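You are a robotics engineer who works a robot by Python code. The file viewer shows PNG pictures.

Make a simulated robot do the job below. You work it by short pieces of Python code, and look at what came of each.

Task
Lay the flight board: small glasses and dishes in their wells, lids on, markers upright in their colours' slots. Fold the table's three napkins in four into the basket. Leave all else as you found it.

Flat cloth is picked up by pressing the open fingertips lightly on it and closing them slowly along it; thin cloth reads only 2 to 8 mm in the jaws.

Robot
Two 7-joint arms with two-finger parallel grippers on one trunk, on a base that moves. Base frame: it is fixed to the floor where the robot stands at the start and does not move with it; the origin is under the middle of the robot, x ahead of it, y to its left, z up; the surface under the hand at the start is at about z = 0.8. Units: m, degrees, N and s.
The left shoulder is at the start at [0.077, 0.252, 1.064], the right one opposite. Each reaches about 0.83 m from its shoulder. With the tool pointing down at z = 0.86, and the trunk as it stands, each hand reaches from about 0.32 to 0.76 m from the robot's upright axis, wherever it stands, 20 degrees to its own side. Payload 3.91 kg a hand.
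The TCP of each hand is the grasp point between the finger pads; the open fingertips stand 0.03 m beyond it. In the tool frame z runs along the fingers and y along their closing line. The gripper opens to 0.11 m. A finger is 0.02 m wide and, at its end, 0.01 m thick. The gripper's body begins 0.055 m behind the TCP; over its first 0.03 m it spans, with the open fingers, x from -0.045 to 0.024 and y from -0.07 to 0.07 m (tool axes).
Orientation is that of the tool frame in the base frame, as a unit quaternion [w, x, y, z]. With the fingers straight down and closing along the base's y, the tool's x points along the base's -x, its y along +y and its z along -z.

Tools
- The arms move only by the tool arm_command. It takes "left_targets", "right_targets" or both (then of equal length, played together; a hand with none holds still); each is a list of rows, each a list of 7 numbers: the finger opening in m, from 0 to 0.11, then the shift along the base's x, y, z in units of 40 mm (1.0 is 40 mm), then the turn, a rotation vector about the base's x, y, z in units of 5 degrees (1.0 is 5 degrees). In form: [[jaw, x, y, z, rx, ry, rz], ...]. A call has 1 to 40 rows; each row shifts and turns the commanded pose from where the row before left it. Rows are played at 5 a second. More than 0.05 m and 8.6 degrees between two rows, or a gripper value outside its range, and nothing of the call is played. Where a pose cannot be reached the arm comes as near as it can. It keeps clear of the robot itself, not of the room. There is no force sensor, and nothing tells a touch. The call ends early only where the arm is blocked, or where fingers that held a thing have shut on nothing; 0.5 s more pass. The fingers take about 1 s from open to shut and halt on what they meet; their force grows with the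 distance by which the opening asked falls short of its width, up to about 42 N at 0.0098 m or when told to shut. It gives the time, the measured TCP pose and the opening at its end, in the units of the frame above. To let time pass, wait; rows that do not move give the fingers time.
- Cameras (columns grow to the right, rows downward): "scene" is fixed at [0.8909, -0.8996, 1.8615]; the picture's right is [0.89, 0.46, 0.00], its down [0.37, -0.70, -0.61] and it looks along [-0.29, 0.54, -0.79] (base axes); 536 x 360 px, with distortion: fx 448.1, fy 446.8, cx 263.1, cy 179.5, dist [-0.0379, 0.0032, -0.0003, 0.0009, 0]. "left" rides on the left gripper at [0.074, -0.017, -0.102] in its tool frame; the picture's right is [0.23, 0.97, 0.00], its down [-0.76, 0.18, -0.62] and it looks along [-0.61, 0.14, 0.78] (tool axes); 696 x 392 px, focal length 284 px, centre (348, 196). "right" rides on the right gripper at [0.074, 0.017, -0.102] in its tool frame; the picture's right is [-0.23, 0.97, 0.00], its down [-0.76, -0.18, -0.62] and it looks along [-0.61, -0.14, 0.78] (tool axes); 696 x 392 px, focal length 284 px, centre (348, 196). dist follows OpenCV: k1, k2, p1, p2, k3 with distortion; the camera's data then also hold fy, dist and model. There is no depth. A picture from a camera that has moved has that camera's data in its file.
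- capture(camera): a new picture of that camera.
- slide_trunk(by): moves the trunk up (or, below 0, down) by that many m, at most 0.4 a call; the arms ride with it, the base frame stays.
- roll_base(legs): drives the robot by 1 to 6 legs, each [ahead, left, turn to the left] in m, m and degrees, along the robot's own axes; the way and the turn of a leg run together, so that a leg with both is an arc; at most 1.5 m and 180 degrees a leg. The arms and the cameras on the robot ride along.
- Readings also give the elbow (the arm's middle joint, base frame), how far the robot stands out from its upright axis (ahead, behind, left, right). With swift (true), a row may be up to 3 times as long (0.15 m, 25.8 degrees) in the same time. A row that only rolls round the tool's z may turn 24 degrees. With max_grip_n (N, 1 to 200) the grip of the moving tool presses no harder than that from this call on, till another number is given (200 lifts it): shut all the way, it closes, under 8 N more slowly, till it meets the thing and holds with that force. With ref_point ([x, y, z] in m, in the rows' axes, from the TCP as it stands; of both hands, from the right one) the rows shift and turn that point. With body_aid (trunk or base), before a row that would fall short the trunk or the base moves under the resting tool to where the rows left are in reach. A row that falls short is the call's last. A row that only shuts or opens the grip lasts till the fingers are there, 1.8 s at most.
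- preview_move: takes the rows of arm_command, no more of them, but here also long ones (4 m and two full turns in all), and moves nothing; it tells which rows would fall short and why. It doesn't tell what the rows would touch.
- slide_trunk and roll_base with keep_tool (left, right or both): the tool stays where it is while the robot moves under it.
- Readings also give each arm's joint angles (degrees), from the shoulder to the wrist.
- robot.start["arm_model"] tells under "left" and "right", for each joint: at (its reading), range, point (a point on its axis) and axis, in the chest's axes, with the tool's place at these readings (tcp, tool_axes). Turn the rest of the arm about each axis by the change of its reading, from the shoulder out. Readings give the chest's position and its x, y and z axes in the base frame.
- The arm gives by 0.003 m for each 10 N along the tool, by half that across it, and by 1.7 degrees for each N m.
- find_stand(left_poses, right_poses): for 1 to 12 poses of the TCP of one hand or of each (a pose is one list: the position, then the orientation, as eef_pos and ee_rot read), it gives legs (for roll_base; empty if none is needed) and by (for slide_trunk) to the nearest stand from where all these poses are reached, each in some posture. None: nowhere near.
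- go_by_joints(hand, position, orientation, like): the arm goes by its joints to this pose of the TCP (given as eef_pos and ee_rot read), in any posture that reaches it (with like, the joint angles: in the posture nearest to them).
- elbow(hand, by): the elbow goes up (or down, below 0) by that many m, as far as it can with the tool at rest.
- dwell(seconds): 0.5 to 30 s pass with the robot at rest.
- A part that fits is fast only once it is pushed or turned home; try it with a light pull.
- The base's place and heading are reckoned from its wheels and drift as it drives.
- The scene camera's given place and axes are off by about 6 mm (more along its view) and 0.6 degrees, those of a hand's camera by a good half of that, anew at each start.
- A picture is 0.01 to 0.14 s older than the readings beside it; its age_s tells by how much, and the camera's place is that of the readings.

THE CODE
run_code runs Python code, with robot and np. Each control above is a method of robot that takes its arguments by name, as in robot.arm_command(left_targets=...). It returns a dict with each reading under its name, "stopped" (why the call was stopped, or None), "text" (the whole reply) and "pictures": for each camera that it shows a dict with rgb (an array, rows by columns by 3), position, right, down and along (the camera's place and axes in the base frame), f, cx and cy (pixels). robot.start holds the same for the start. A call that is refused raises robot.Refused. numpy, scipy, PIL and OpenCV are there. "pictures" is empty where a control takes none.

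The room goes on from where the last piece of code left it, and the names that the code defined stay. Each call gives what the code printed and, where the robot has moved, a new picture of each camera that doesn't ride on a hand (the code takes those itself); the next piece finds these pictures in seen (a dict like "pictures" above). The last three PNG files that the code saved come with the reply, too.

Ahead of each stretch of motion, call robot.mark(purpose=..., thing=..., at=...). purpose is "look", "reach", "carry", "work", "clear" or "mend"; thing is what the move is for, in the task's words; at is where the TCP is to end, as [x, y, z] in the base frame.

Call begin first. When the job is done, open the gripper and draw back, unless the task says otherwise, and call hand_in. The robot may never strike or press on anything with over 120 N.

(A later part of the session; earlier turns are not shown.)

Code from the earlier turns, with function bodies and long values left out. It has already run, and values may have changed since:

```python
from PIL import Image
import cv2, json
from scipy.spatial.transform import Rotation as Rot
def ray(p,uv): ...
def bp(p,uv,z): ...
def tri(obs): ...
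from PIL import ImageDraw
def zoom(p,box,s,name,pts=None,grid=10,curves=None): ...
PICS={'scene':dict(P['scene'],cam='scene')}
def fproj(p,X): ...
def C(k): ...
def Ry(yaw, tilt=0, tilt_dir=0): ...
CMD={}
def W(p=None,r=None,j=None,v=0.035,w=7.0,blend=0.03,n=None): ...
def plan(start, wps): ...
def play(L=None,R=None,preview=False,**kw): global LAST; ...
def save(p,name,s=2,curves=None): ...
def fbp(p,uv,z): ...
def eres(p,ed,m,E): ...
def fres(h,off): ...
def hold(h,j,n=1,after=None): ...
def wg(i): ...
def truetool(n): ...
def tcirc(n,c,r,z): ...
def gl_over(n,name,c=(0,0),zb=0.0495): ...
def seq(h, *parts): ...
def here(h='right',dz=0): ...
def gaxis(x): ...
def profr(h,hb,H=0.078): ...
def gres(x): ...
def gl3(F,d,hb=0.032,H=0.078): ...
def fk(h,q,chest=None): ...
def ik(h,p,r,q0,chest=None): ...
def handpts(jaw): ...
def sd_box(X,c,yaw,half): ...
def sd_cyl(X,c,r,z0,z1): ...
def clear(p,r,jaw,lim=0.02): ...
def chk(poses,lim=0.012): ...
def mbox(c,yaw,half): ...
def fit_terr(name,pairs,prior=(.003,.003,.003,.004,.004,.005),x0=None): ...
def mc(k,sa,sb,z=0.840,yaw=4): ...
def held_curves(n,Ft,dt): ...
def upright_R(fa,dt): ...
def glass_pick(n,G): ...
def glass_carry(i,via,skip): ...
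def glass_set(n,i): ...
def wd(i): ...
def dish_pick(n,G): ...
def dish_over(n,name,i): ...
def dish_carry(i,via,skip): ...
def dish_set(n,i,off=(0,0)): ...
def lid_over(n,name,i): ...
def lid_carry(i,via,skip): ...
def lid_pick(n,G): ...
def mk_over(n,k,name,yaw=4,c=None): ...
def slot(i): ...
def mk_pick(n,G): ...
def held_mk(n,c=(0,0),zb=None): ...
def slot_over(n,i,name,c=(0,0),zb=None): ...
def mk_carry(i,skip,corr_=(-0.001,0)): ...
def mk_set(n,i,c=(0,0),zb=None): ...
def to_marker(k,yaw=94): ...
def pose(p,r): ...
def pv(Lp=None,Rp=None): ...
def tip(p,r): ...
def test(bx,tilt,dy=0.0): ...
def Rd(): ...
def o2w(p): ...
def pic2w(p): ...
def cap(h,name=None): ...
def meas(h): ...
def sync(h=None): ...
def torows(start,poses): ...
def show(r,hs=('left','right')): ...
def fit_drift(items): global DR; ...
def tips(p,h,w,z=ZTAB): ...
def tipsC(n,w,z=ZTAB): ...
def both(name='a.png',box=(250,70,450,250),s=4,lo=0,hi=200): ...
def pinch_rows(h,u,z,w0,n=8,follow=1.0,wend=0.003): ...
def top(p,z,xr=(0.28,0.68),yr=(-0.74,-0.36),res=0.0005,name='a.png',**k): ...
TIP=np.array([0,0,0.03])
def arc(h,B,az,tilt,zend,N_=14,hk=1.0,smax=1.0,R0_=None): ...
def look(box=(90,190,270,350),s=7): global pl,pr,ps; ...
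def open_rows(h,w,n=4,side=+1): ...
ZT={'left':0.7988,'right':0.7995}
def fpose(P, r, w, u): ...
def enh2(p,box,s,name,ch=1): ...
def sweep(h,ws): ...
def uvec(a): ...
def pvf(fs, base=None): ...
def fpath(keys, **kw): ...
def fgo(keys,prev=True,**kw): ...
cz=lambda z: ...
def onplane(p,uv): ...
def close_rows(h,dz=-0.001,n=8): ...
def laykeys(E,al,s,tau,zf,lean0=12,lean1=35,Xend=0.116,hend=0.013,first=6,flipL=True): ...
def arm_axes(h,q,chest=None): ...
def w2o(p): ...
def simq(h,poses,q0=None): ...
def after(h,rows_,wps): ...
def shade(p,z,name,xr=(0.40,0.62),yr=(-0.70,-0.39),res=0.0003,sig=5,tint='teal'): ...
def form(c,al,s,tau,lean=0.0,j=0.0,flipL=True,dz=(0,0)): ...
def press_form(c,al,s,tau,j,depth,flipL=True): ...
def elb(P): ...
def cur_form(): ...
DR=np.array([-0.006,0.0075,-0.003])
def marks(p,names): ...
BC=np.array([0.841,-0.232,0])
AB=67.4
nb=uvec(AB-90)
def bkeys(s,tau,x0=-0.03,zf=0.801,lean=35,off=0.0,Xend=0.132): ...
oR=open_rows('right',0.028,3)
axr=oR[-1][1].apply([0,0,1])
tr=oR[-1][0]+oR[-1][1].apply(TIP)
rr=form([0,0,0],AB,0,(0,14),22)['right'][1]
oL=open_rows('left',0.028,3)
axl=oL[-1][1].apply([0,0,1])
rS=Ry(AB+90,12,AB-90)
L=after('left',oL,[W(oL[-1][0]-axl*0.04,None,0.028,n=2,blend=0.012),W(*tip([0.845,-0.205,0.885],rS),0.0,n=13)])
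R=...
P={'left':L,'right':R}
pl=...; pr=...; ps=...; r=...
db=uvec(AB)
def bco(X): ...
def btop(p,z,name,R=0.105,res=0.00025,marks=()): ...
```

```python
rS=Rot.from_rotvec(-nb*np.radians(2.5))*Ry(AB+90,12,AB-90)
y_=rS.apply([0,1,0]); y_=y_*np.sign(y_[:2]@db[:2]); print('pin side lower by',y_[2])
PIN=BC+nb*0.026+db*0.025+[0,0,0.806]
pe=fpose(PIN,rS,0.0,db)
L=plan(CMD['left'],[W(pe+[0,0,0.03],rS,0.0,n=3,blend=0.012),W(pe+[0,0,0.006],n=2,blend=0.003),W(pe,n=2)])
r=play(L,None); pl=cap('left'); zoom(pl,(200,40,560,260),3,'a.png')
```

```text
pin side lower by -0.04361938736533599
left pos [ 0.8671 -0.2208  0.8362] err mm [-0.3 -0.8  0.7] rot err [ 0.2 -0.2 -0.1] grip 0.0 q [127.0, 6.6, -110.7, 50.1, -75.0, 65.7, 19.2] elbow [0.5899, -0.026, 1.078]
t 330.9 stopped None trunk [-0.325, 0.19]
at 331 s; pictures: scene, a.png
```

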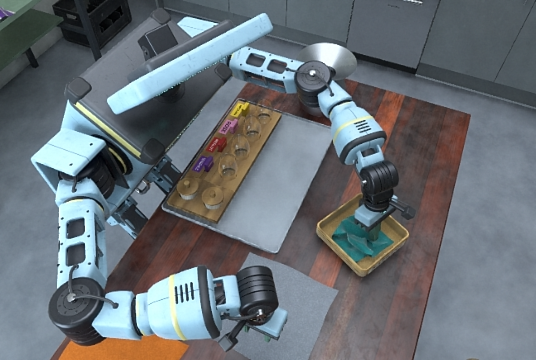

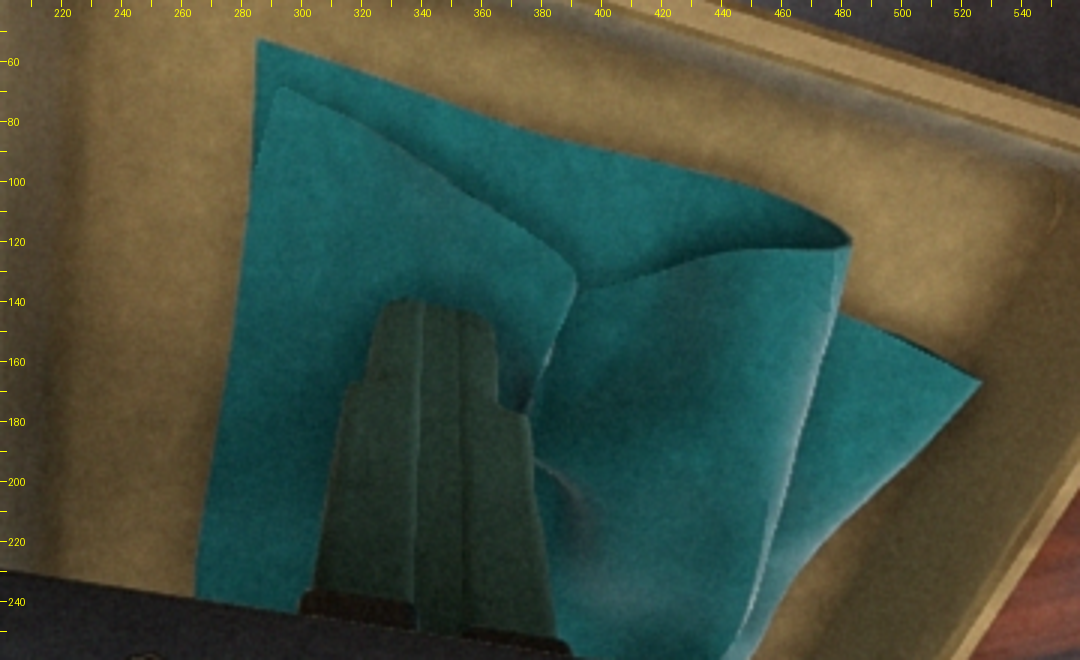

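```python
PIN2=PIN-[0,0,0.0008]
L=[(fpose(PIN2,rS,w,db),rS,w) for w in np.linspace(0.007,0.066,9)]
r=play(L,None); pl=cap('left'); zoom(pl,(200,40,560,260),3,'a.png')
p0=CMD['left'][0]
L=plan(CMD['left'],[W(p0+[-0.008,0,0.075],None,0.05,n=3,blend=0.03),W(*tip([0.722,-0.43,0.90],Ry(92)),0.04,n=10)]); elb({'left':L})
robot.mark(purpose='reach',thing='grey napkin, middle line',at=[0.728,-0.43,0.829])
r=play(L,None,preview=True)
if 'every row' in r['text']:
    r=play(L,None)
    pl=cap('left');pr=cap('right');ps=cap('scene'); btop(ps,0.805,'b.png'); save(pl,'c.png')
```

```text
left pos [ 0.8544 -0.2501  0.8376] err mm [-0.4  0.3  1.4] rot err [ 0.3  0.1 -0.1] grip 0.066 q [127.5, 4.2, -110.7, 51.4, -75.6, 65.8, 23.0] elbow [0.5898, -0.04, 1.081]
t 333.0 stopped None trunk [-0.325, 0.19]
left min elbow z 1.095 q7 range -27 26 q6 88 ik err 0.0
left hand would fall short: row 12, 13 (row 12: the arm would meet the robot's body; short by 0.022 m and 7.0 degrees; no clear posture reaches the last pose from here; it does with the base 0.1 m ahead and 0.0 to the left; it does with the tool turned by [1.0, -15.0, 0.0] degrees about the base axes; with body_aid the robot looks for a place from which the rows are in reach)
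at 333 s; pictures: scene, a.png
```

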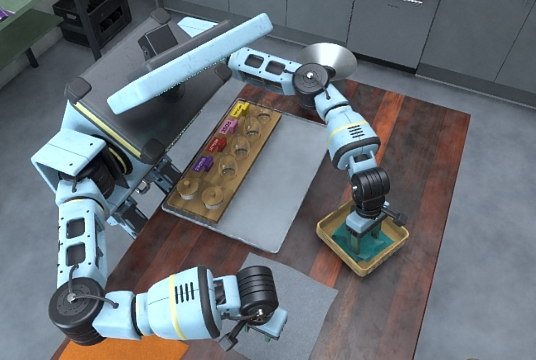

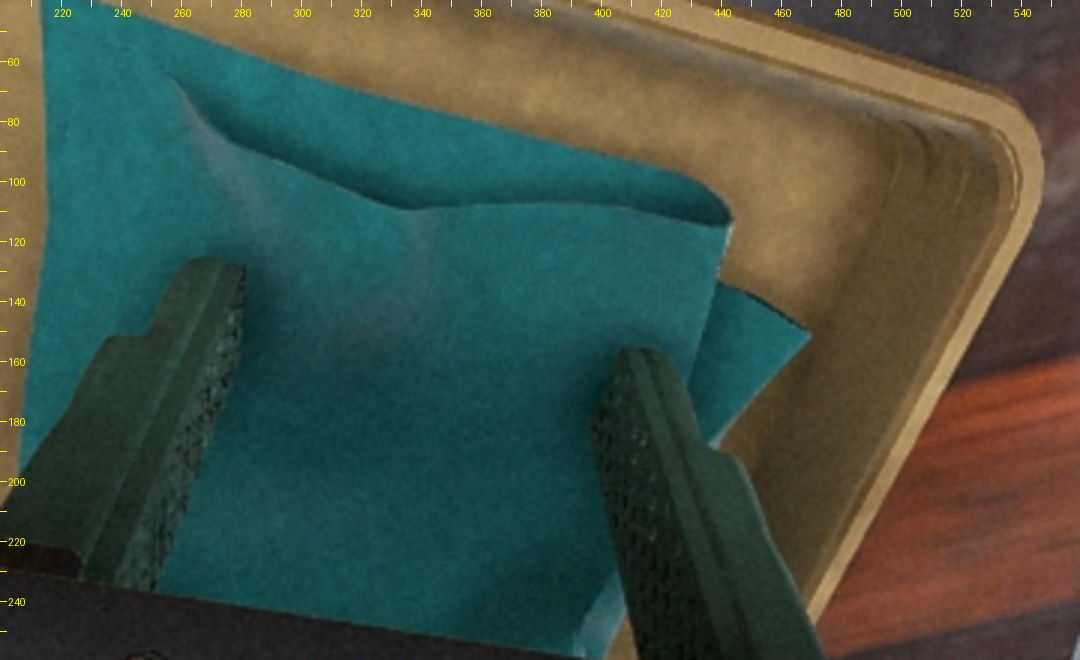

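```python
L=plan(CMD['left'],[W(p0+[-0.008,0,0.075],None,0.05,n=3,blend=0.03),W(*tip([0.728,-0.185,0.90],Ry(92)),0.04,n=10)]); elb({'left':L})
r=play(L,None)
pl=cap('left'); ps=cap('scene'); btop(ps,0.805,'b.png')
r=robot.roll_base(legs=[[0.0,-0.25,0]],keep_tool='right'); LAST=r; print(r['text'])
DR=DR+[0.0,0.006,0]; sync()
pl=cap('left');pr=cap('right');ps=cap('scene'); save(pl,'a.png'); save(pr,'c.png')
```

```text
left min elbow z 1.095 q7 range -26 25 q6 83 ik err 0.0
left pos [ 0.7279 -0.1853  0.9302] err mm [-0.1 -0.3  0.2] rot err [0.2 0.  0.1] grip 0.04 q [140.6, 22.8, -106.4, 87.9, -72.6, 82.1, -26.3] elbow [0.5601, 0.066, 1.1539]
t 336.1 stopped None trunk [-0.325, 0.19]
t: 341.6
left_eef_pos: [0.7355, -0.4399, 0.9303]
left_ee_rot: [0.0, 0.726, -0.688, 0.0]
left_grip_width: 0.04
left_joint angles: [140.6, 22.8, -106.4, 88.0, -72.6, 82.0, -26.1]
left_elbow: [0.5612, -0.1881, 1.1539]
right_eef_pos: [0.742, -0.626, 0.9288]
right_ee_rot: [-0.001, 0.724, -0.69, 0.0]
right_grip_width: 0.0388
right_joint angles: [129.8, 22.0, -91.2, 85.7, 96.9, -92.0, -28.3]
right_elbow: [0.583, -0.8909, 1.104]
trunk travel left (down, up): [-0.325, 0.189]
robot x, y, heading: [0.1827, -0.5485, 0.7]
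stands out: [0.61, 0.31, 0.43, 0.41]
chest position: [0.2444, -0.5458, 1.073]
chest axes: [[0.8457, 0.0102, -0.5336], [-0.0123, 0.9999, -0.0003], [0.5336, 0.0068, 0.8457]]
at 342 s; pictures: scene, b.png, a.png, c.png
```

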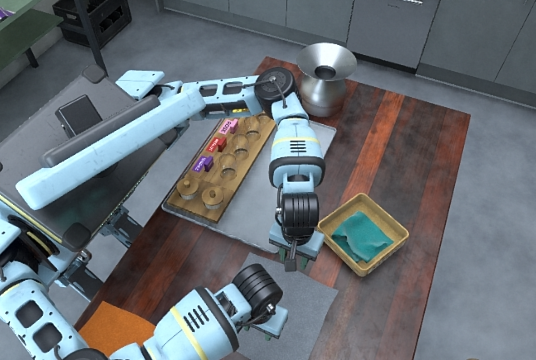

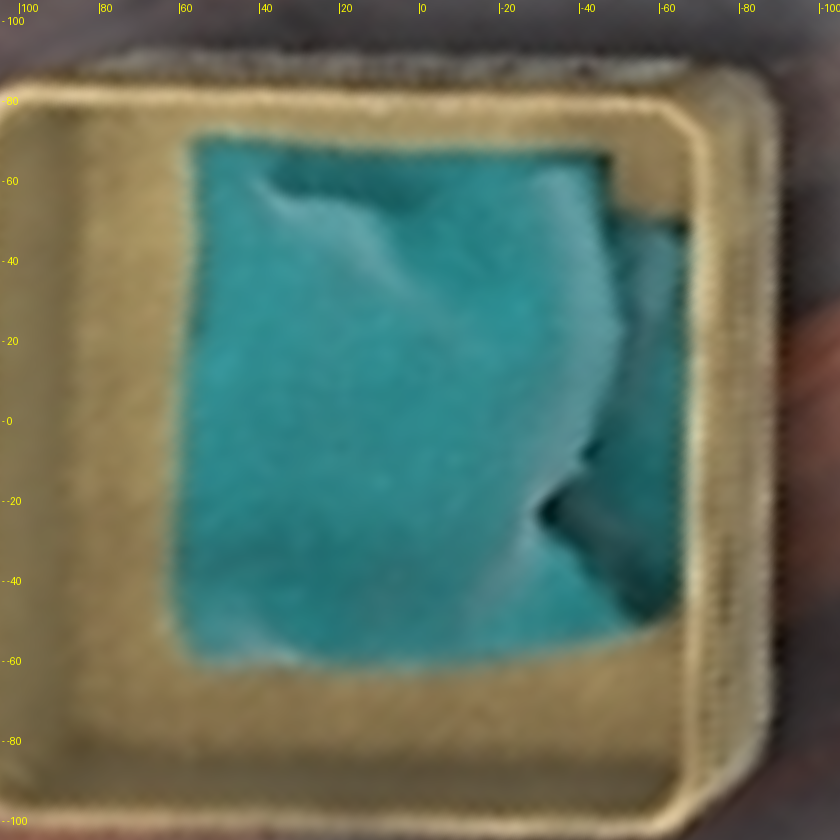

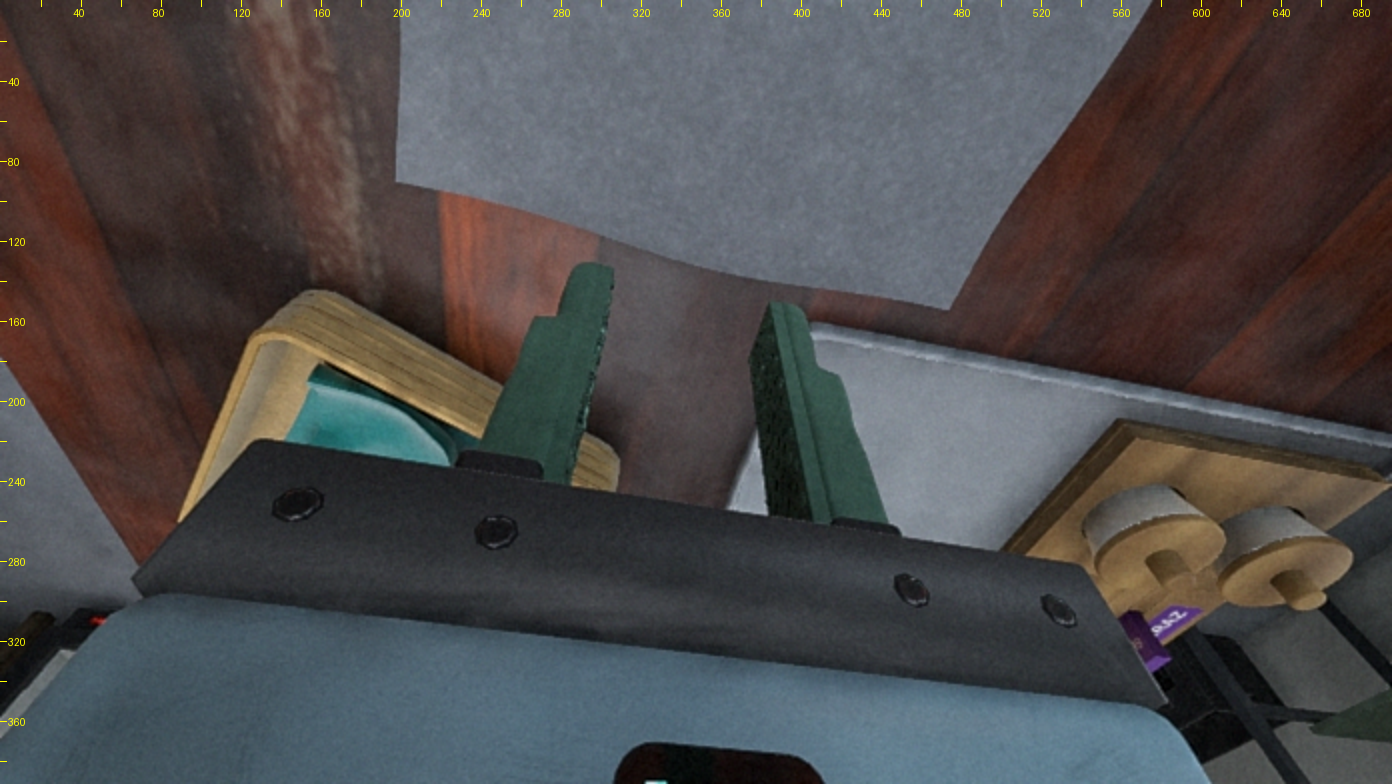

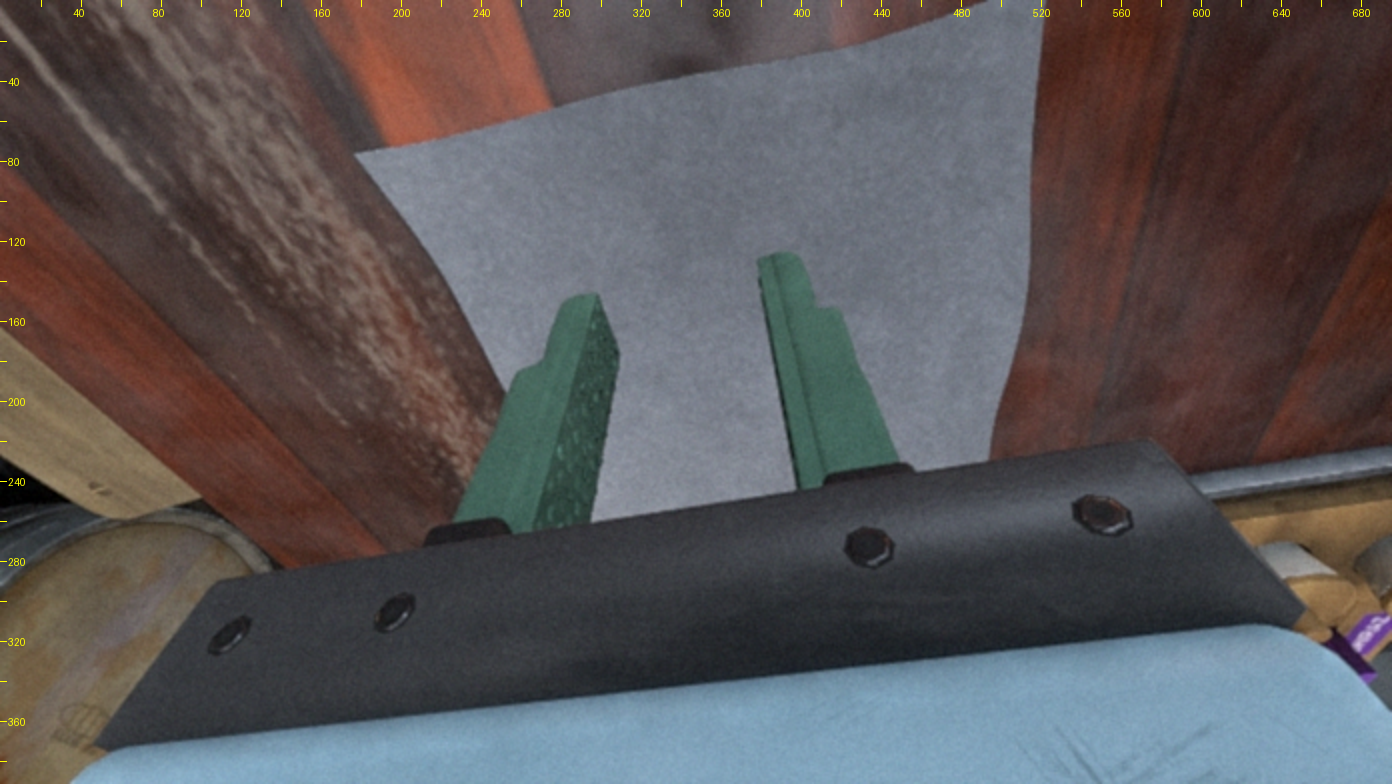

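```python
fit_drift([(pl['name'],'grey_a',(473.5,154)),(pl['name'],'b_fr',(563.5,216.5)),(pl['name'],[0.847,-0.403,0.798],(197,90)),(pr['name'],[0.855,-0.654,0.798],(177,76.5))]); sync()
pl=C(pl['name']);pr=C(pr['name'])
f=lambda p,us:np.round(bp(p,np.array(us,float),0.7985)[:,:2],4).tolist()
print('L far',f(pl,[(197,90),(199,45),(200,1)]),'near',f(pl,[(473.5,154),(495,113),(530,68),(572,1)]),'side',f(pl,[(265,106),(340,132),(410,144)]))
print('R far',f(pr,[(177,76.5),(205,115),(228,150),(252,195)]),'near',f(pr,[(520,1),(516,60),(514,130),(505,180),(494,228)]),'side',f(pr,[(276,52),(345,36),(420,23),(492,1)]))
top(pl,0.7985,(0.56,0.90),(-0.70,-0.36),0.0004,'a.png');top(pr,0.7985,(0.56,0.90),(-0.70,-0.36),0.0004,'b.png')
```

```text
drift [-7.9548 16.5531] -0.7657389282786197 [-1.3  2.1  3.1 -0.6 -2.9  1.7  0.8 -1.7]
L far [[0.8445, -0.4053], [0.8412, -0.4402], [0.8392, -0.4686]] near [[0.5964, -0.4115], [0.5999, -0.4521], [0.5946, -0.4911], [0.5948, -0.5355]] side [[0.7901, -0.4064], [0.7234, -0.4001], [0.6583, -0.4055]]
R far [[0.856, -0.6531], [0.8504, -0.6208], [0.8466, -0.5865], [0.8461, -0.5336]] near [[0.6085, -0.6529], [0.605, -0.6158], [0.5973, -0.5579], [0.5972, -0.5045], [0.5997, -0.4382]] side [[0.7759, -0.6547], [0.7249, -0.6552], [0.6731, -0.653], [0.6264, -0.6565]]
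at 342 s; pictures: a.png, b.png
```

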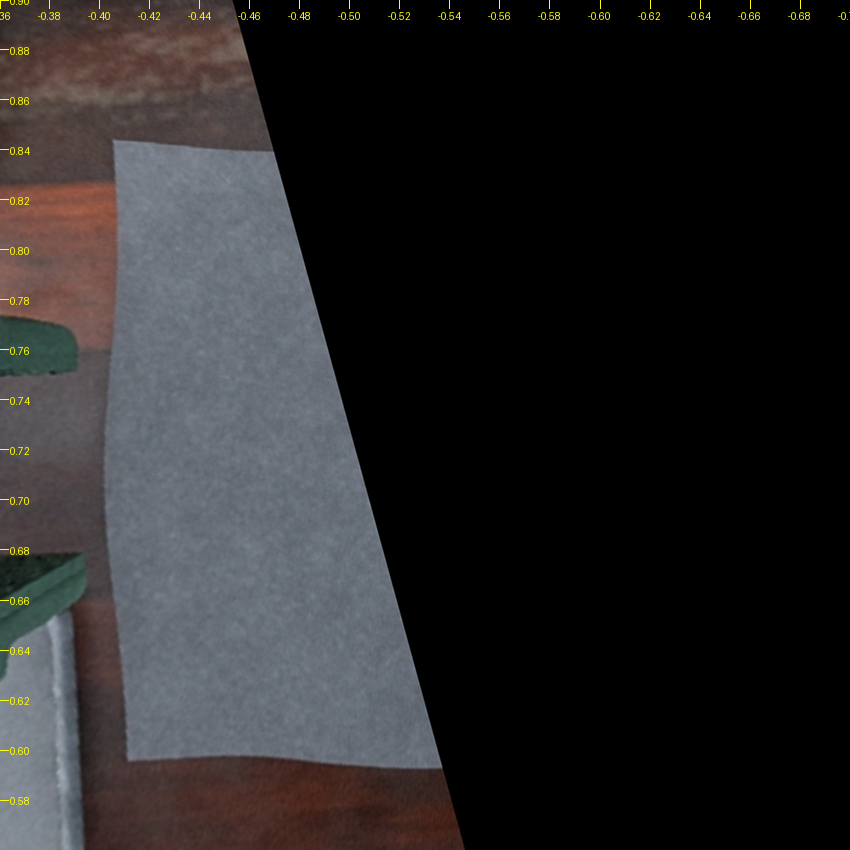

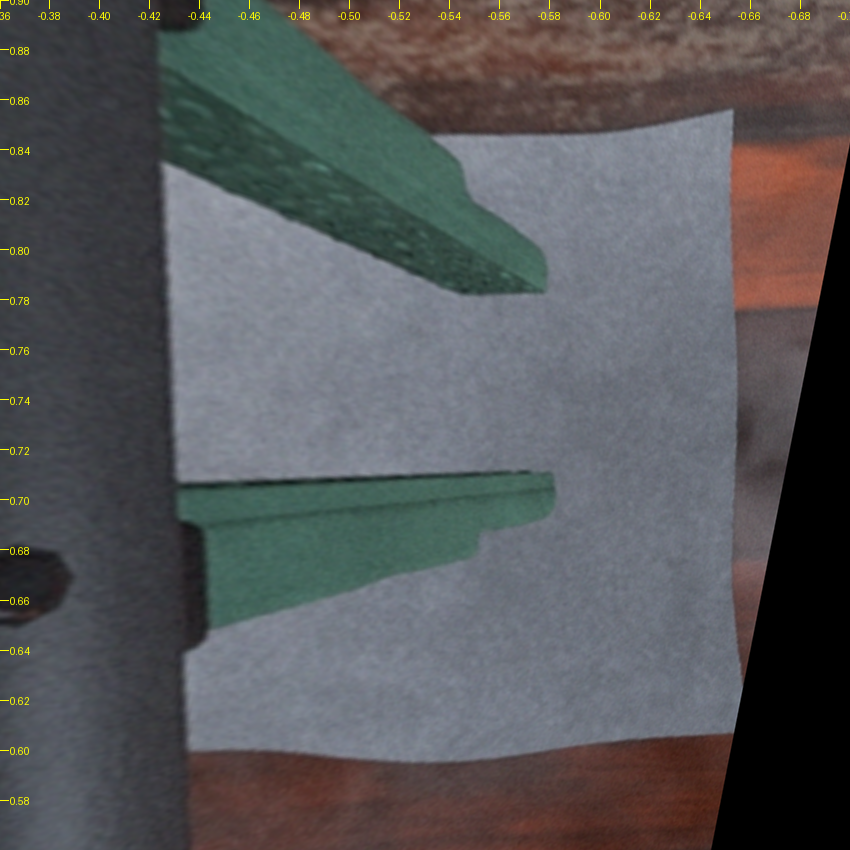

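```python
GL=np.array([0.7232,-0.425,0]); GR=np.array([0.7332,-0.633,0]); AL=92.8; uf=uvec(AL-90)
RT={'left':Rot.from_rotvec([0,np.radians(0.4),0])*Ry(AL),'right':Ry(AL)}
P={}
for h,c in (('left',GL),('right',GR)):
    p,_=tip([c[0],c[1],ZT[h]-0.003],RT[h])
    P[h]=plan(CMD[h],[W(p+[0,0,0.04],RT[h],0.040,n=3,blend=0.015),W(p+[0,0,0.010],n=2,blend=0.004),W(p,n=3)])
elb(P)
robot.mark(purpose='reach',thing='grey napkin, middle line',at=[float(x) for x in P['left'][-1][0]])
r=play(P['left'],P['right']); pl,pr=both('a.png',(20,0,680,260),1)
zoom(pl,(0,0,696,280),2,'a.png'); zoom(pr,(0,0,696,280),2,'b.png')
```

```text
left min elbow z 1.104 q7 range -25 -24 q6 80 ik err 0.0
right min elbow z 1.053 q7 range -30 -29 q6 90 ik err 0.0
left pos [ 0.7236 -0.4253  0.8279] err mm [ 0.2 -0.3  2.1] rot err [-0.2 -0.1 -0.1] grip 0.04 q [131.1, 23.7, -110.6, 90.0, -81.0, 73.2, -23.7] elbow [0.5711, -0.1818, 1.102]
right pos [ 0.7332 -0.6335  0.8282] err mm [-0.  -0.5  1.7] rot err [ 0.2  0.  -0.2] grip 0.0388 q [120.8, 23.9, -95.8, 87.1, 89.1, -83.5, -29.4] elbow [0.5819, -0.9019, 1.0531]
t 343.6 stopped None trunk [-0.325, 0.189]
at 344 s; pictures: scene, a.png, b.png
```

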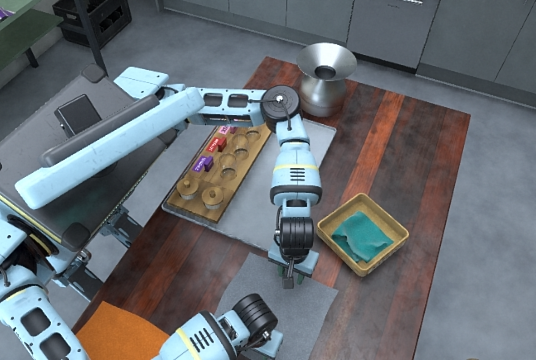

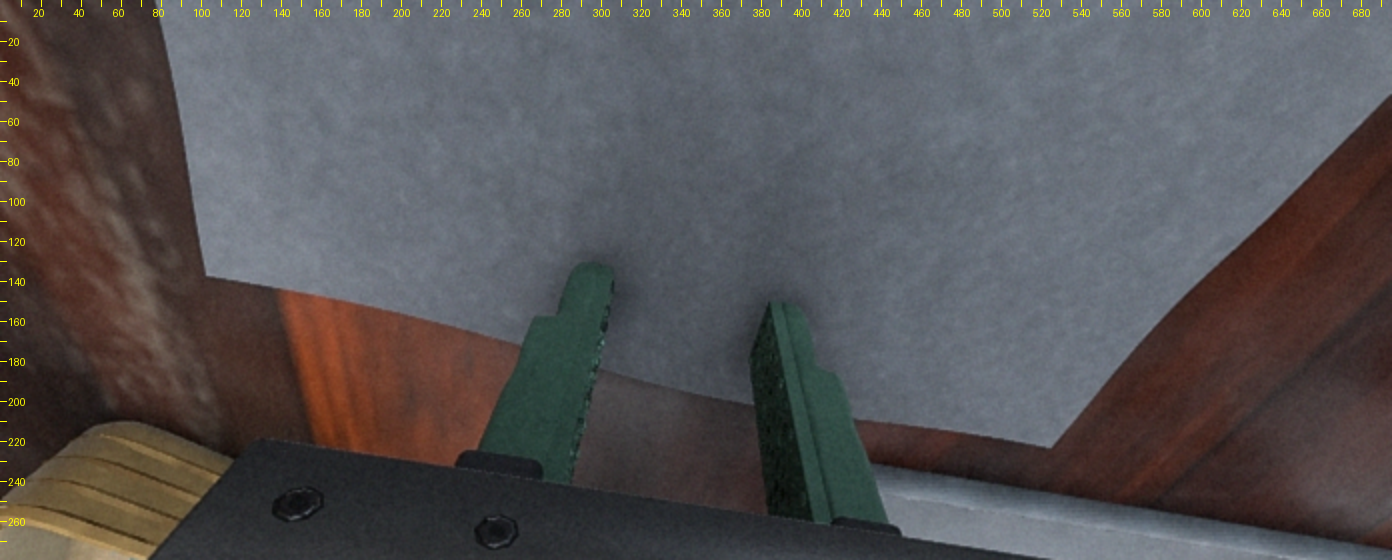

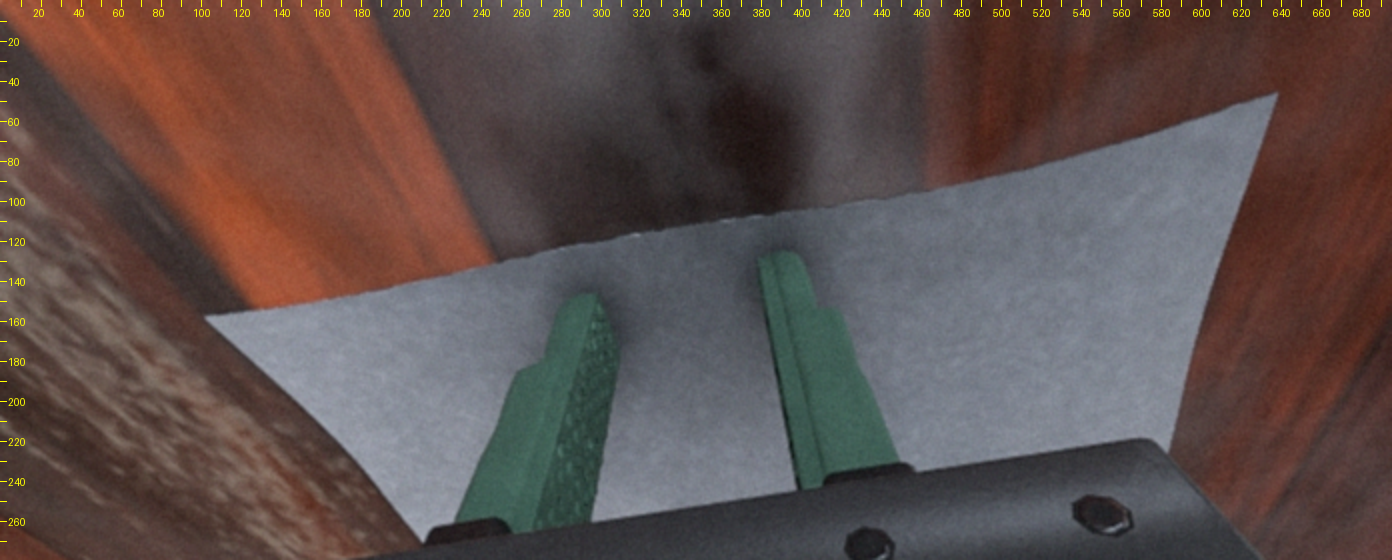

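```python
def rel(h,p_,pts,u,z=0.7985):
    t=meas(h)[0]+meas(h)[1].apply(TIP); v=np.array([-u[1],u[0],0])
    return [(round(float((bp(p_,q,z)-t)@u*1000),1),round(float((bp(p_,q,z)-t)@v*1000))) for q in pts]
print('L',rel('left',pl,[(102,137),(79,1),(525,223),(590,147),(695,47)],uf))
print('R',rel('right',pr,[(102,157),(210,270),(639,46),(584,224)],uf))
print('fingers L',rel('left',pl,[(306,133),(385,150)],uf),'R',rel('right',pr,[(297,145),(379,129)],uf))
```

```text
L [(120.4, 13), (112.0, -47), (-125.7, 20), (-125.9, -37), (-134.2, -87)]
R [(118.8, -27), (114.4, 70), (-126.7, -21), (-132.2, 80)]
fingers L [(20.3, -12), (-21.4, -11)] R [(19.6, -11), (-21.1, -10)]
at 344 s; pictures: none, as the robot has not moved
```

```python
robot.mark(purpose='work',thing='grey napkin, first fold',at=[0.63,-0.44,0.836])
P={h:pinch_rows(h,uf[:2],CMD[h][0][2]-0.001,0.040,n=9,follow=-1)[:-1] for h in ('left','right')}
r=play(P['left'],P['right'])
both('a.png',(200,60,480,260),3)
if not r['stopped'] and min(r['left_grip_width'],r['right_grip_width'])>0.0008:
    c0,al0,S1=cur_form(); print(c0,al0,S1)
    r=fgo([(form([c0[0],c0[1],0.83],al0,S1,0,0,0,False),2,0.01),(form([0.775,-0.548,0.935],al0,S1+0.001,0,12,0,False),7,0)])
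    both('b.png',(200,0,500,220),3); ps=cap('scene'); zoom(ps,(200,220,360,360),7,'c.png')
```

```text
left pos [ 0.7049 -0.4273  0.8278] err mm [ 0.  -1.4  3. ] rot err [-0.1 -0.2 -0.1] grip 0.002 q [132.5, 24.6, -111.7, 94.9, -81.5, 72.1, -20.1] elbow [0.5678, -0.1769, 1.108]
right pos [ 0.7154 -0.6336  0.8282] err mm [0.7 0.3 2.7] rot err [ 0.3 -0.4 -0. ] grip 0.0016 q [120.8, 25.7, -95.6, 92.2, 88.3, -83.5, -26.3] elbow [0.578, -0.912, 1.052]
t 346.7 stopped None trunk [-0.325, 0.189]
[ 0.7097 -0.5299  0.7952] 92.7524854002687 0.20824024587000464
clearances mm {}
clearances mm {}
every row is in reach
left pos [ 0.7643 -0.4447  0.9652] err mm [ 0.6 -0.9  0.9] rot err [-0.1  0.1 -0.1] grip 0.002 q [143.9, 20.8, -105.9, 86.5, -80.1, 78.8, -23.9] elbow [0.5591, -0.1989, 1.1728]
right pos [ 0.7738 -0.6523  0.9649] err mm [0.  0.5 0.6] rot err [0.3 0.1 0.1] grip 0.0016 q [133.4, 26.6, -91.1, 86.9, 89.9, -87.7, -32.5] elbow [0.571, -0.917, 1.1218]
t 349.0 stopped None trunk [-0.325, 0.189]
at 350 s; pictures: scene, a.png, b.png, c.png
```

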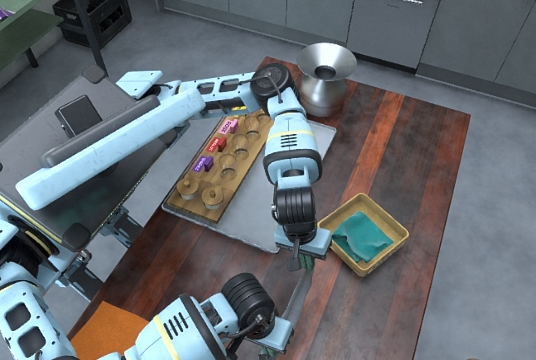

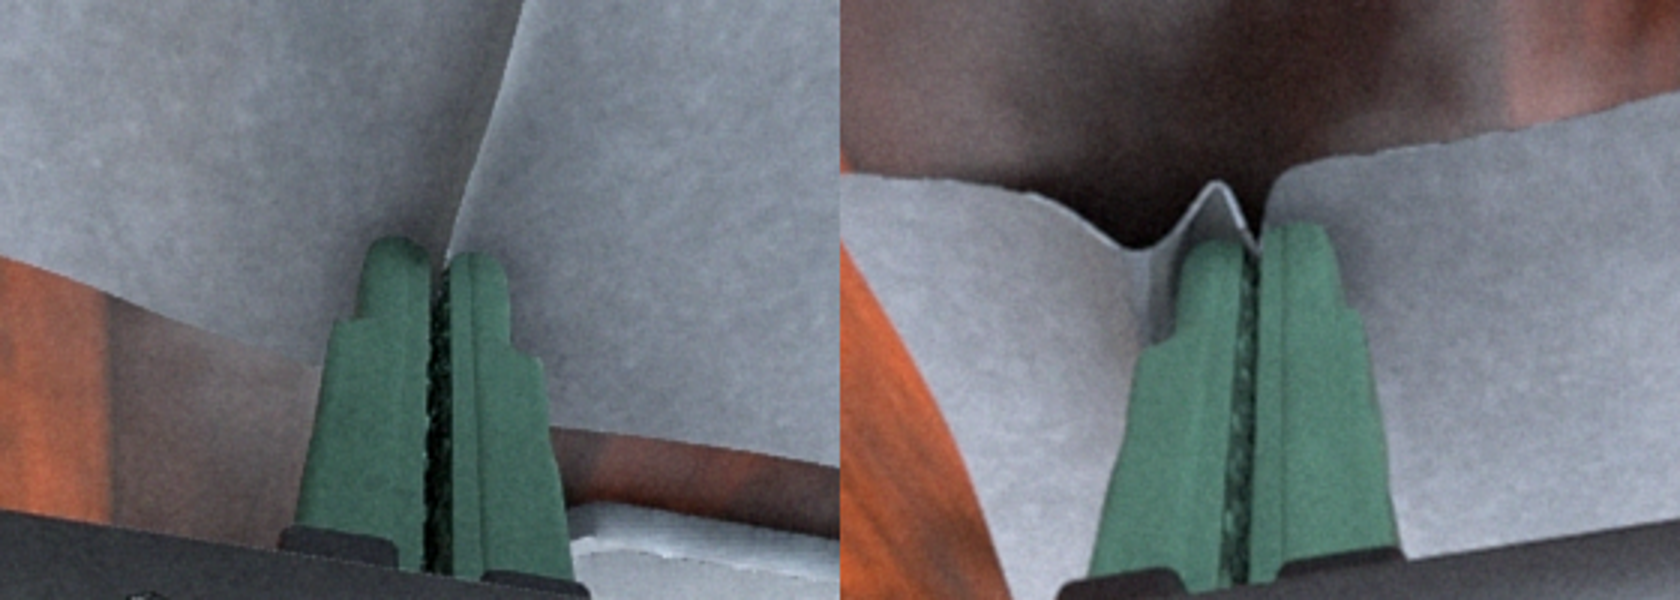

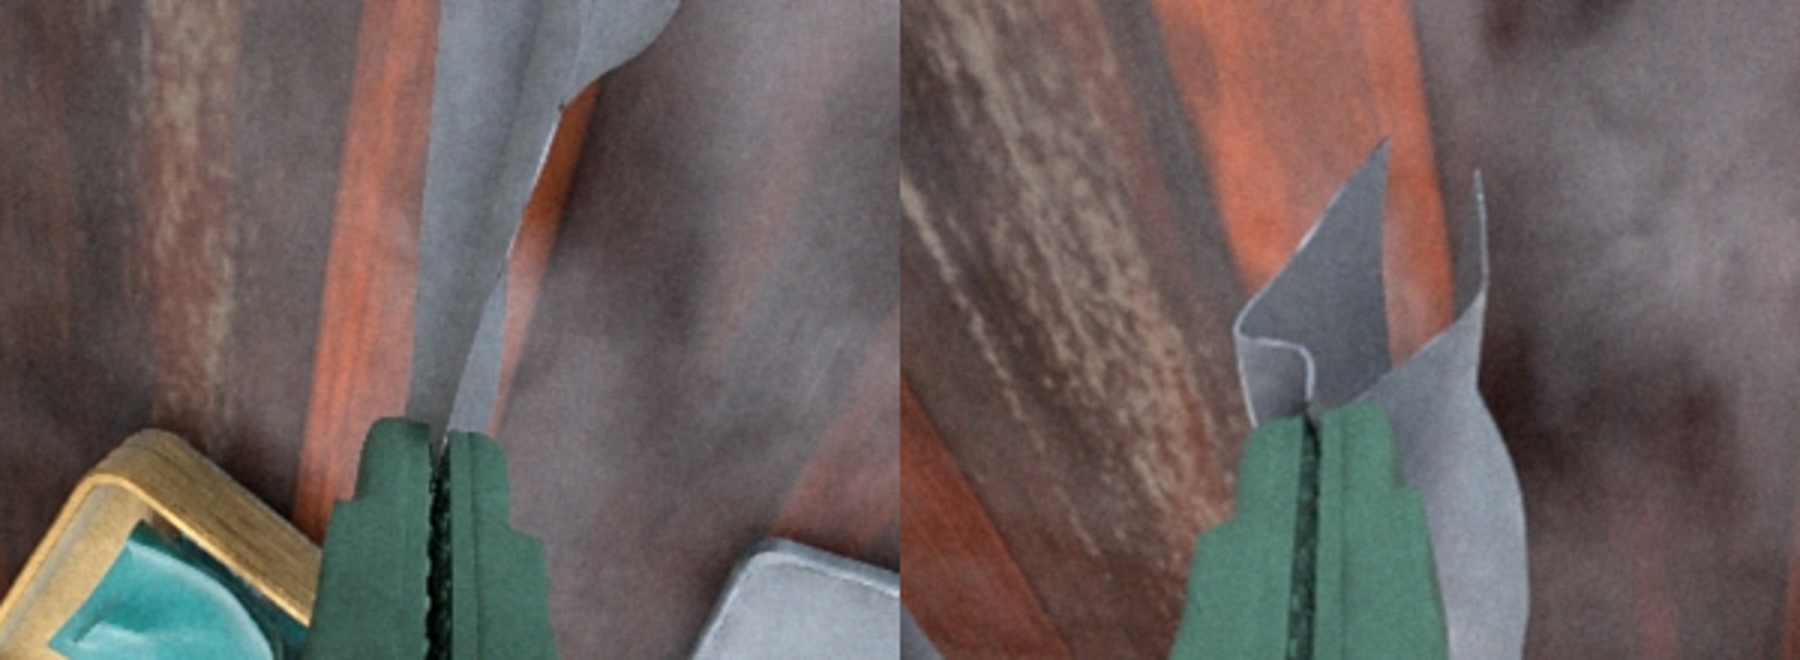

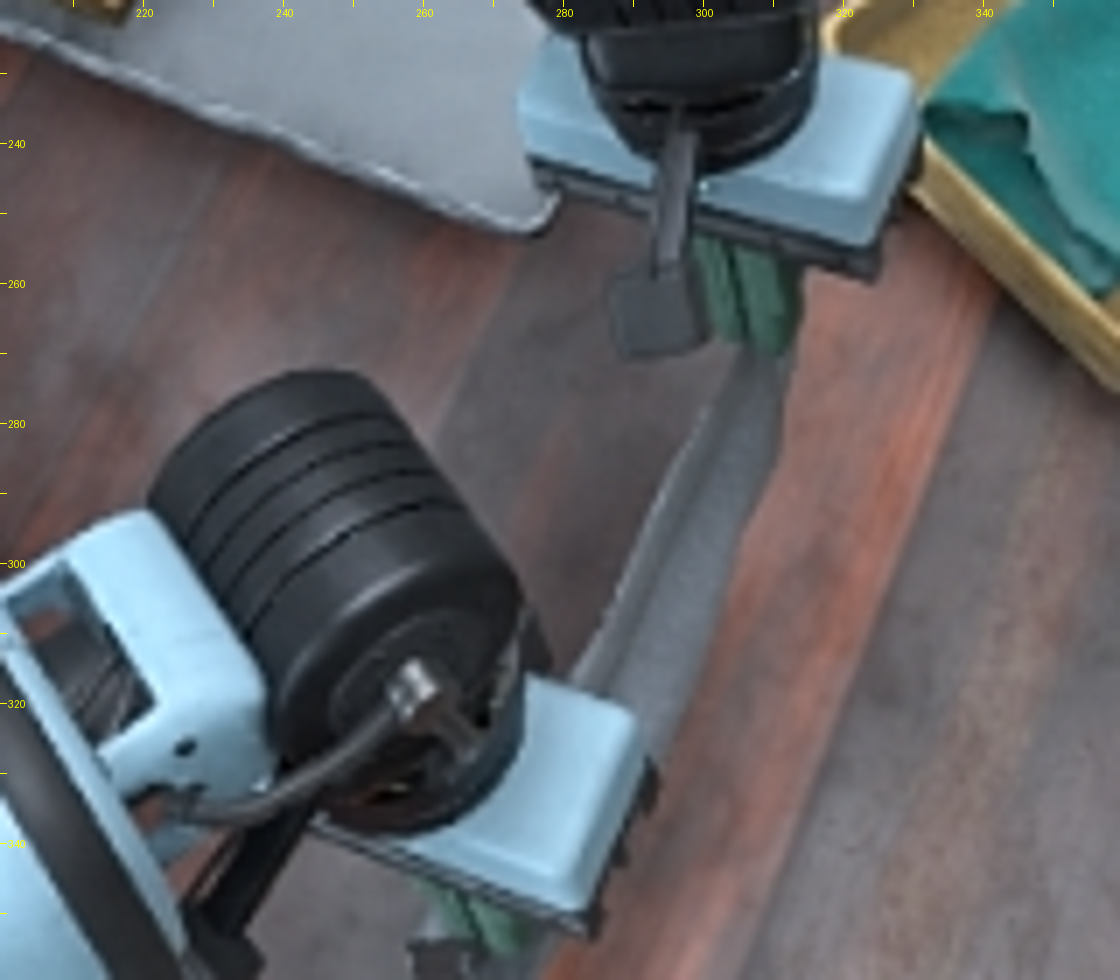

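```python
pl=cap('left');pr=cap('right')
def onpl(p,uv,P0,nv):
    v=ray(p,uv)[0]; o=np.array(p['position']); return o+v*(((P0-o)@nv)/(v@nv))
tR=meas('right')[0]+meas('right')[1].apply(TIP); dd=uvec(al0)
for nm,uv,offs in (('far',(363,46),(0.022,0.027,0.032)),('near',(393,57),(0.016,0.021,0.026))):
    print(nm,[((onpl(pr,uv,tR-dd*o,dd)-tR)*1000).round(0).tolist() for o in offs])
zoom(pr,(280,20,440,180),6,'a.png'); zoom(pl,(250,0,480,200),5,'b.png')
k=[n for n in PICS if n.startswith('r')]; pp=C(k[-3]); print(k[-4:]); zoom(pp,(60,30,660,270),2,'c.png')
```

```text
far [[7.0, -22.0, -125.0], [2.0, -27.0, -101.0], [-3.0, -32.0, -77.0]]
near [[-18.0, -17.0, -101.0], [-21.0, -22.0, -82.0], [-23.0, -27.0, -62.0]]
['r206', 'r208', 'r210', 'r213']
at 350 s; pictures: a.png, b.png, c.png
```

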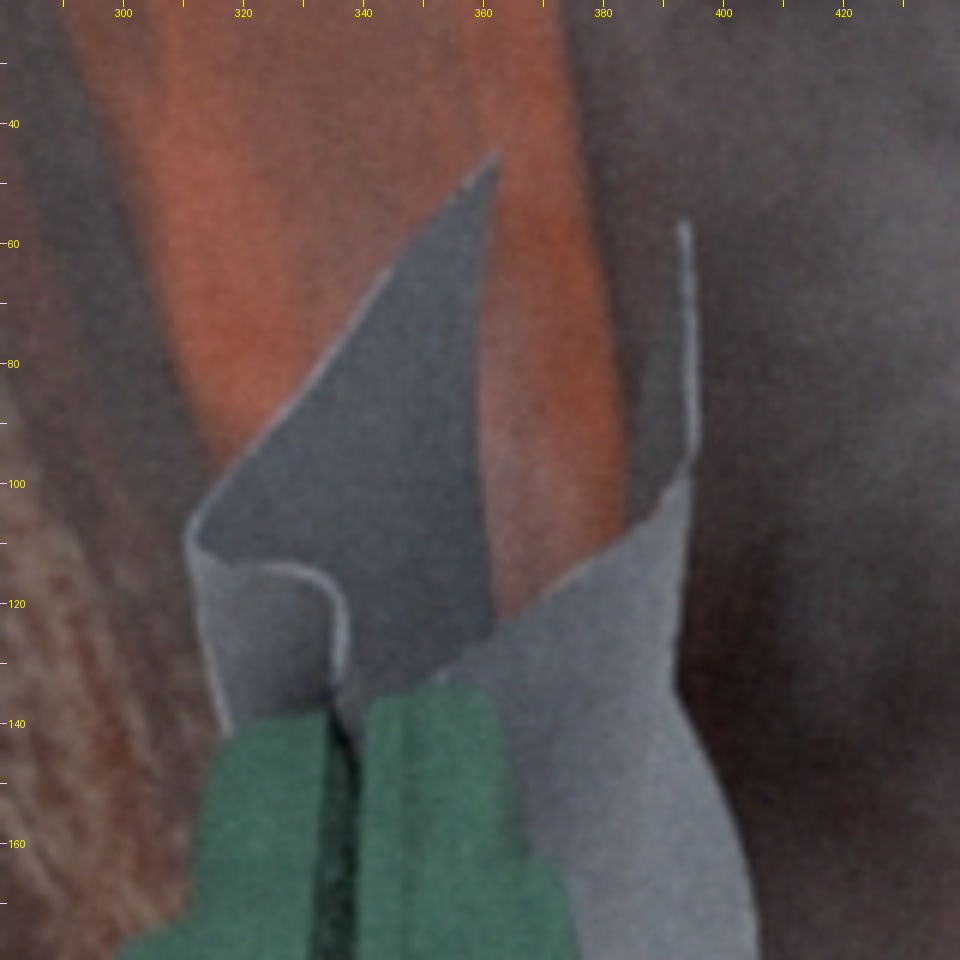

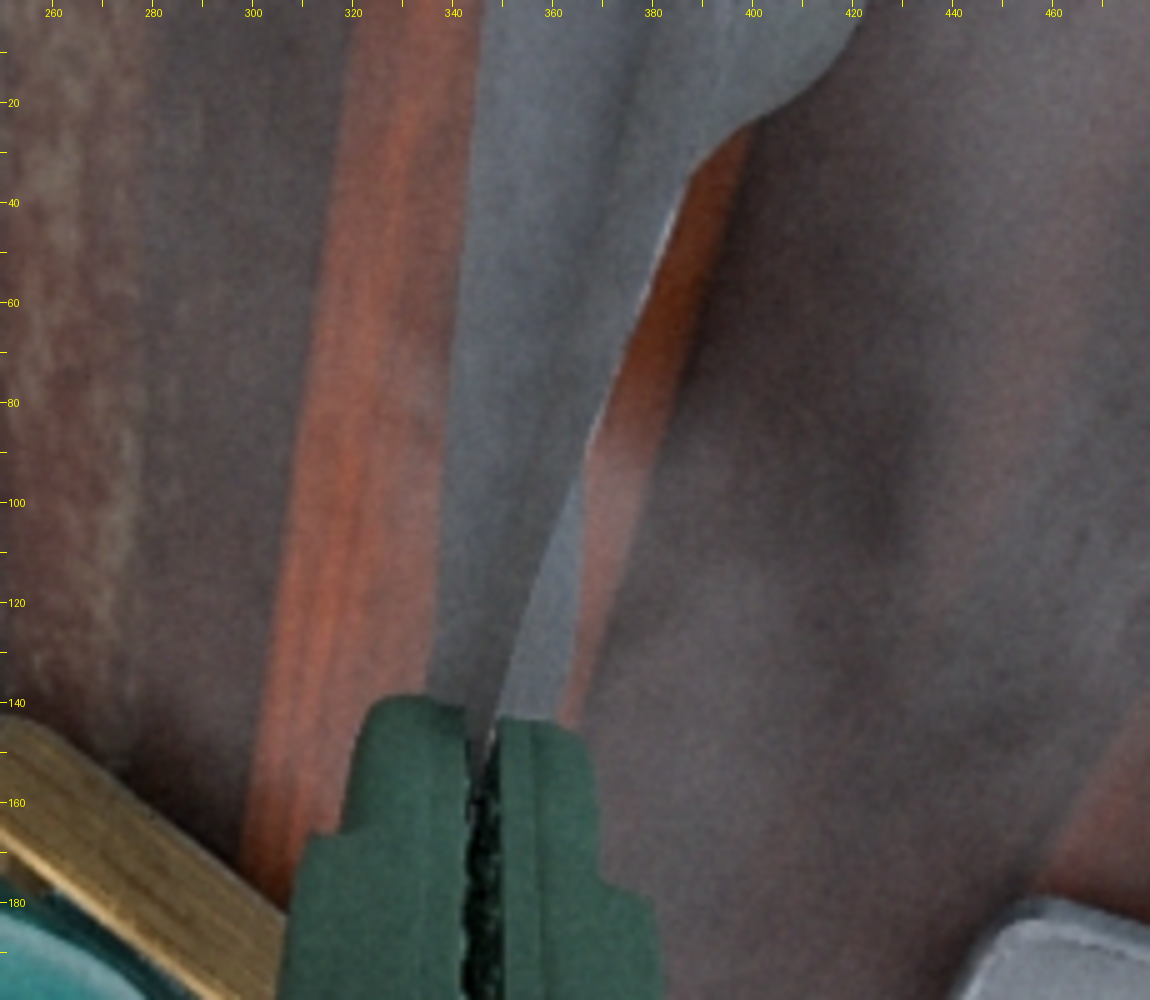

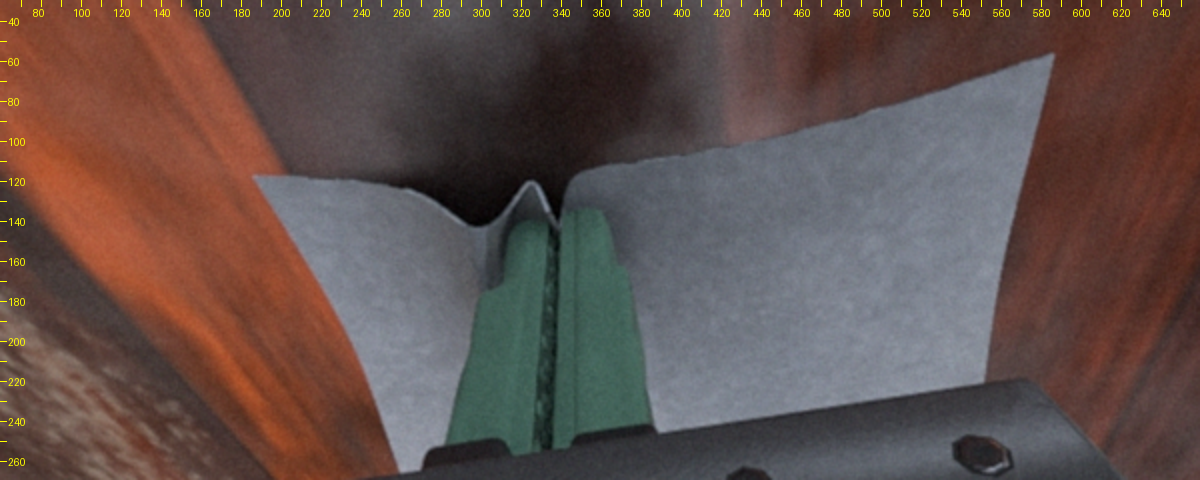

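```python
t0=np.array([0.7154,-0.6336,0.7982]); v_=np.array([-uf[1],uf[0],0])
for nm,uv in (('far corner',(186,117)),('edge',(262,123)),('valley',(325,120)),('near corner',(586,56)),('far edge',(228,180)),('far edge',(258,265)),('near edge',(552,218))):
    X=bp(pp,uv,0.7985)-t0; print(nm,round(X@uf*1000,1),round(X@v_*1000,1))
X=onpl(pp,(298,142),t0-v_*0.022,v_)-t0; print('ruck top',round(X@uf*1000,1),round(X[2]*1000,1))
X=onpl(pp,(337,143),t0-v_*0.019,v_)-t0; print('pleat top',round(X@uf*1000,1),round(X[2]*1000,1))
k=[n for n in PICS if n.startswith('l')]; print(k[-4:]); pq=C(k[-3]); zoom(pq,(60,0,660,270),2,'a.png'); zoom(pp,(240,90,400,190),7,'b.png')
```

```text
far corner 65.2 -35.8
edge 32.0 -25.1
valley 2.8 -20.0
near corner -106.7 -22.8
far edge 63.6 1.4
far edge 78.7 73.4
near edge -112.0 69.4
ruck top 12.0 21.4
pleat top -3.7 23.3
['l205', 'l207', 'l209', 'l212']
at 350 s; pictures: a.png, b.png
```

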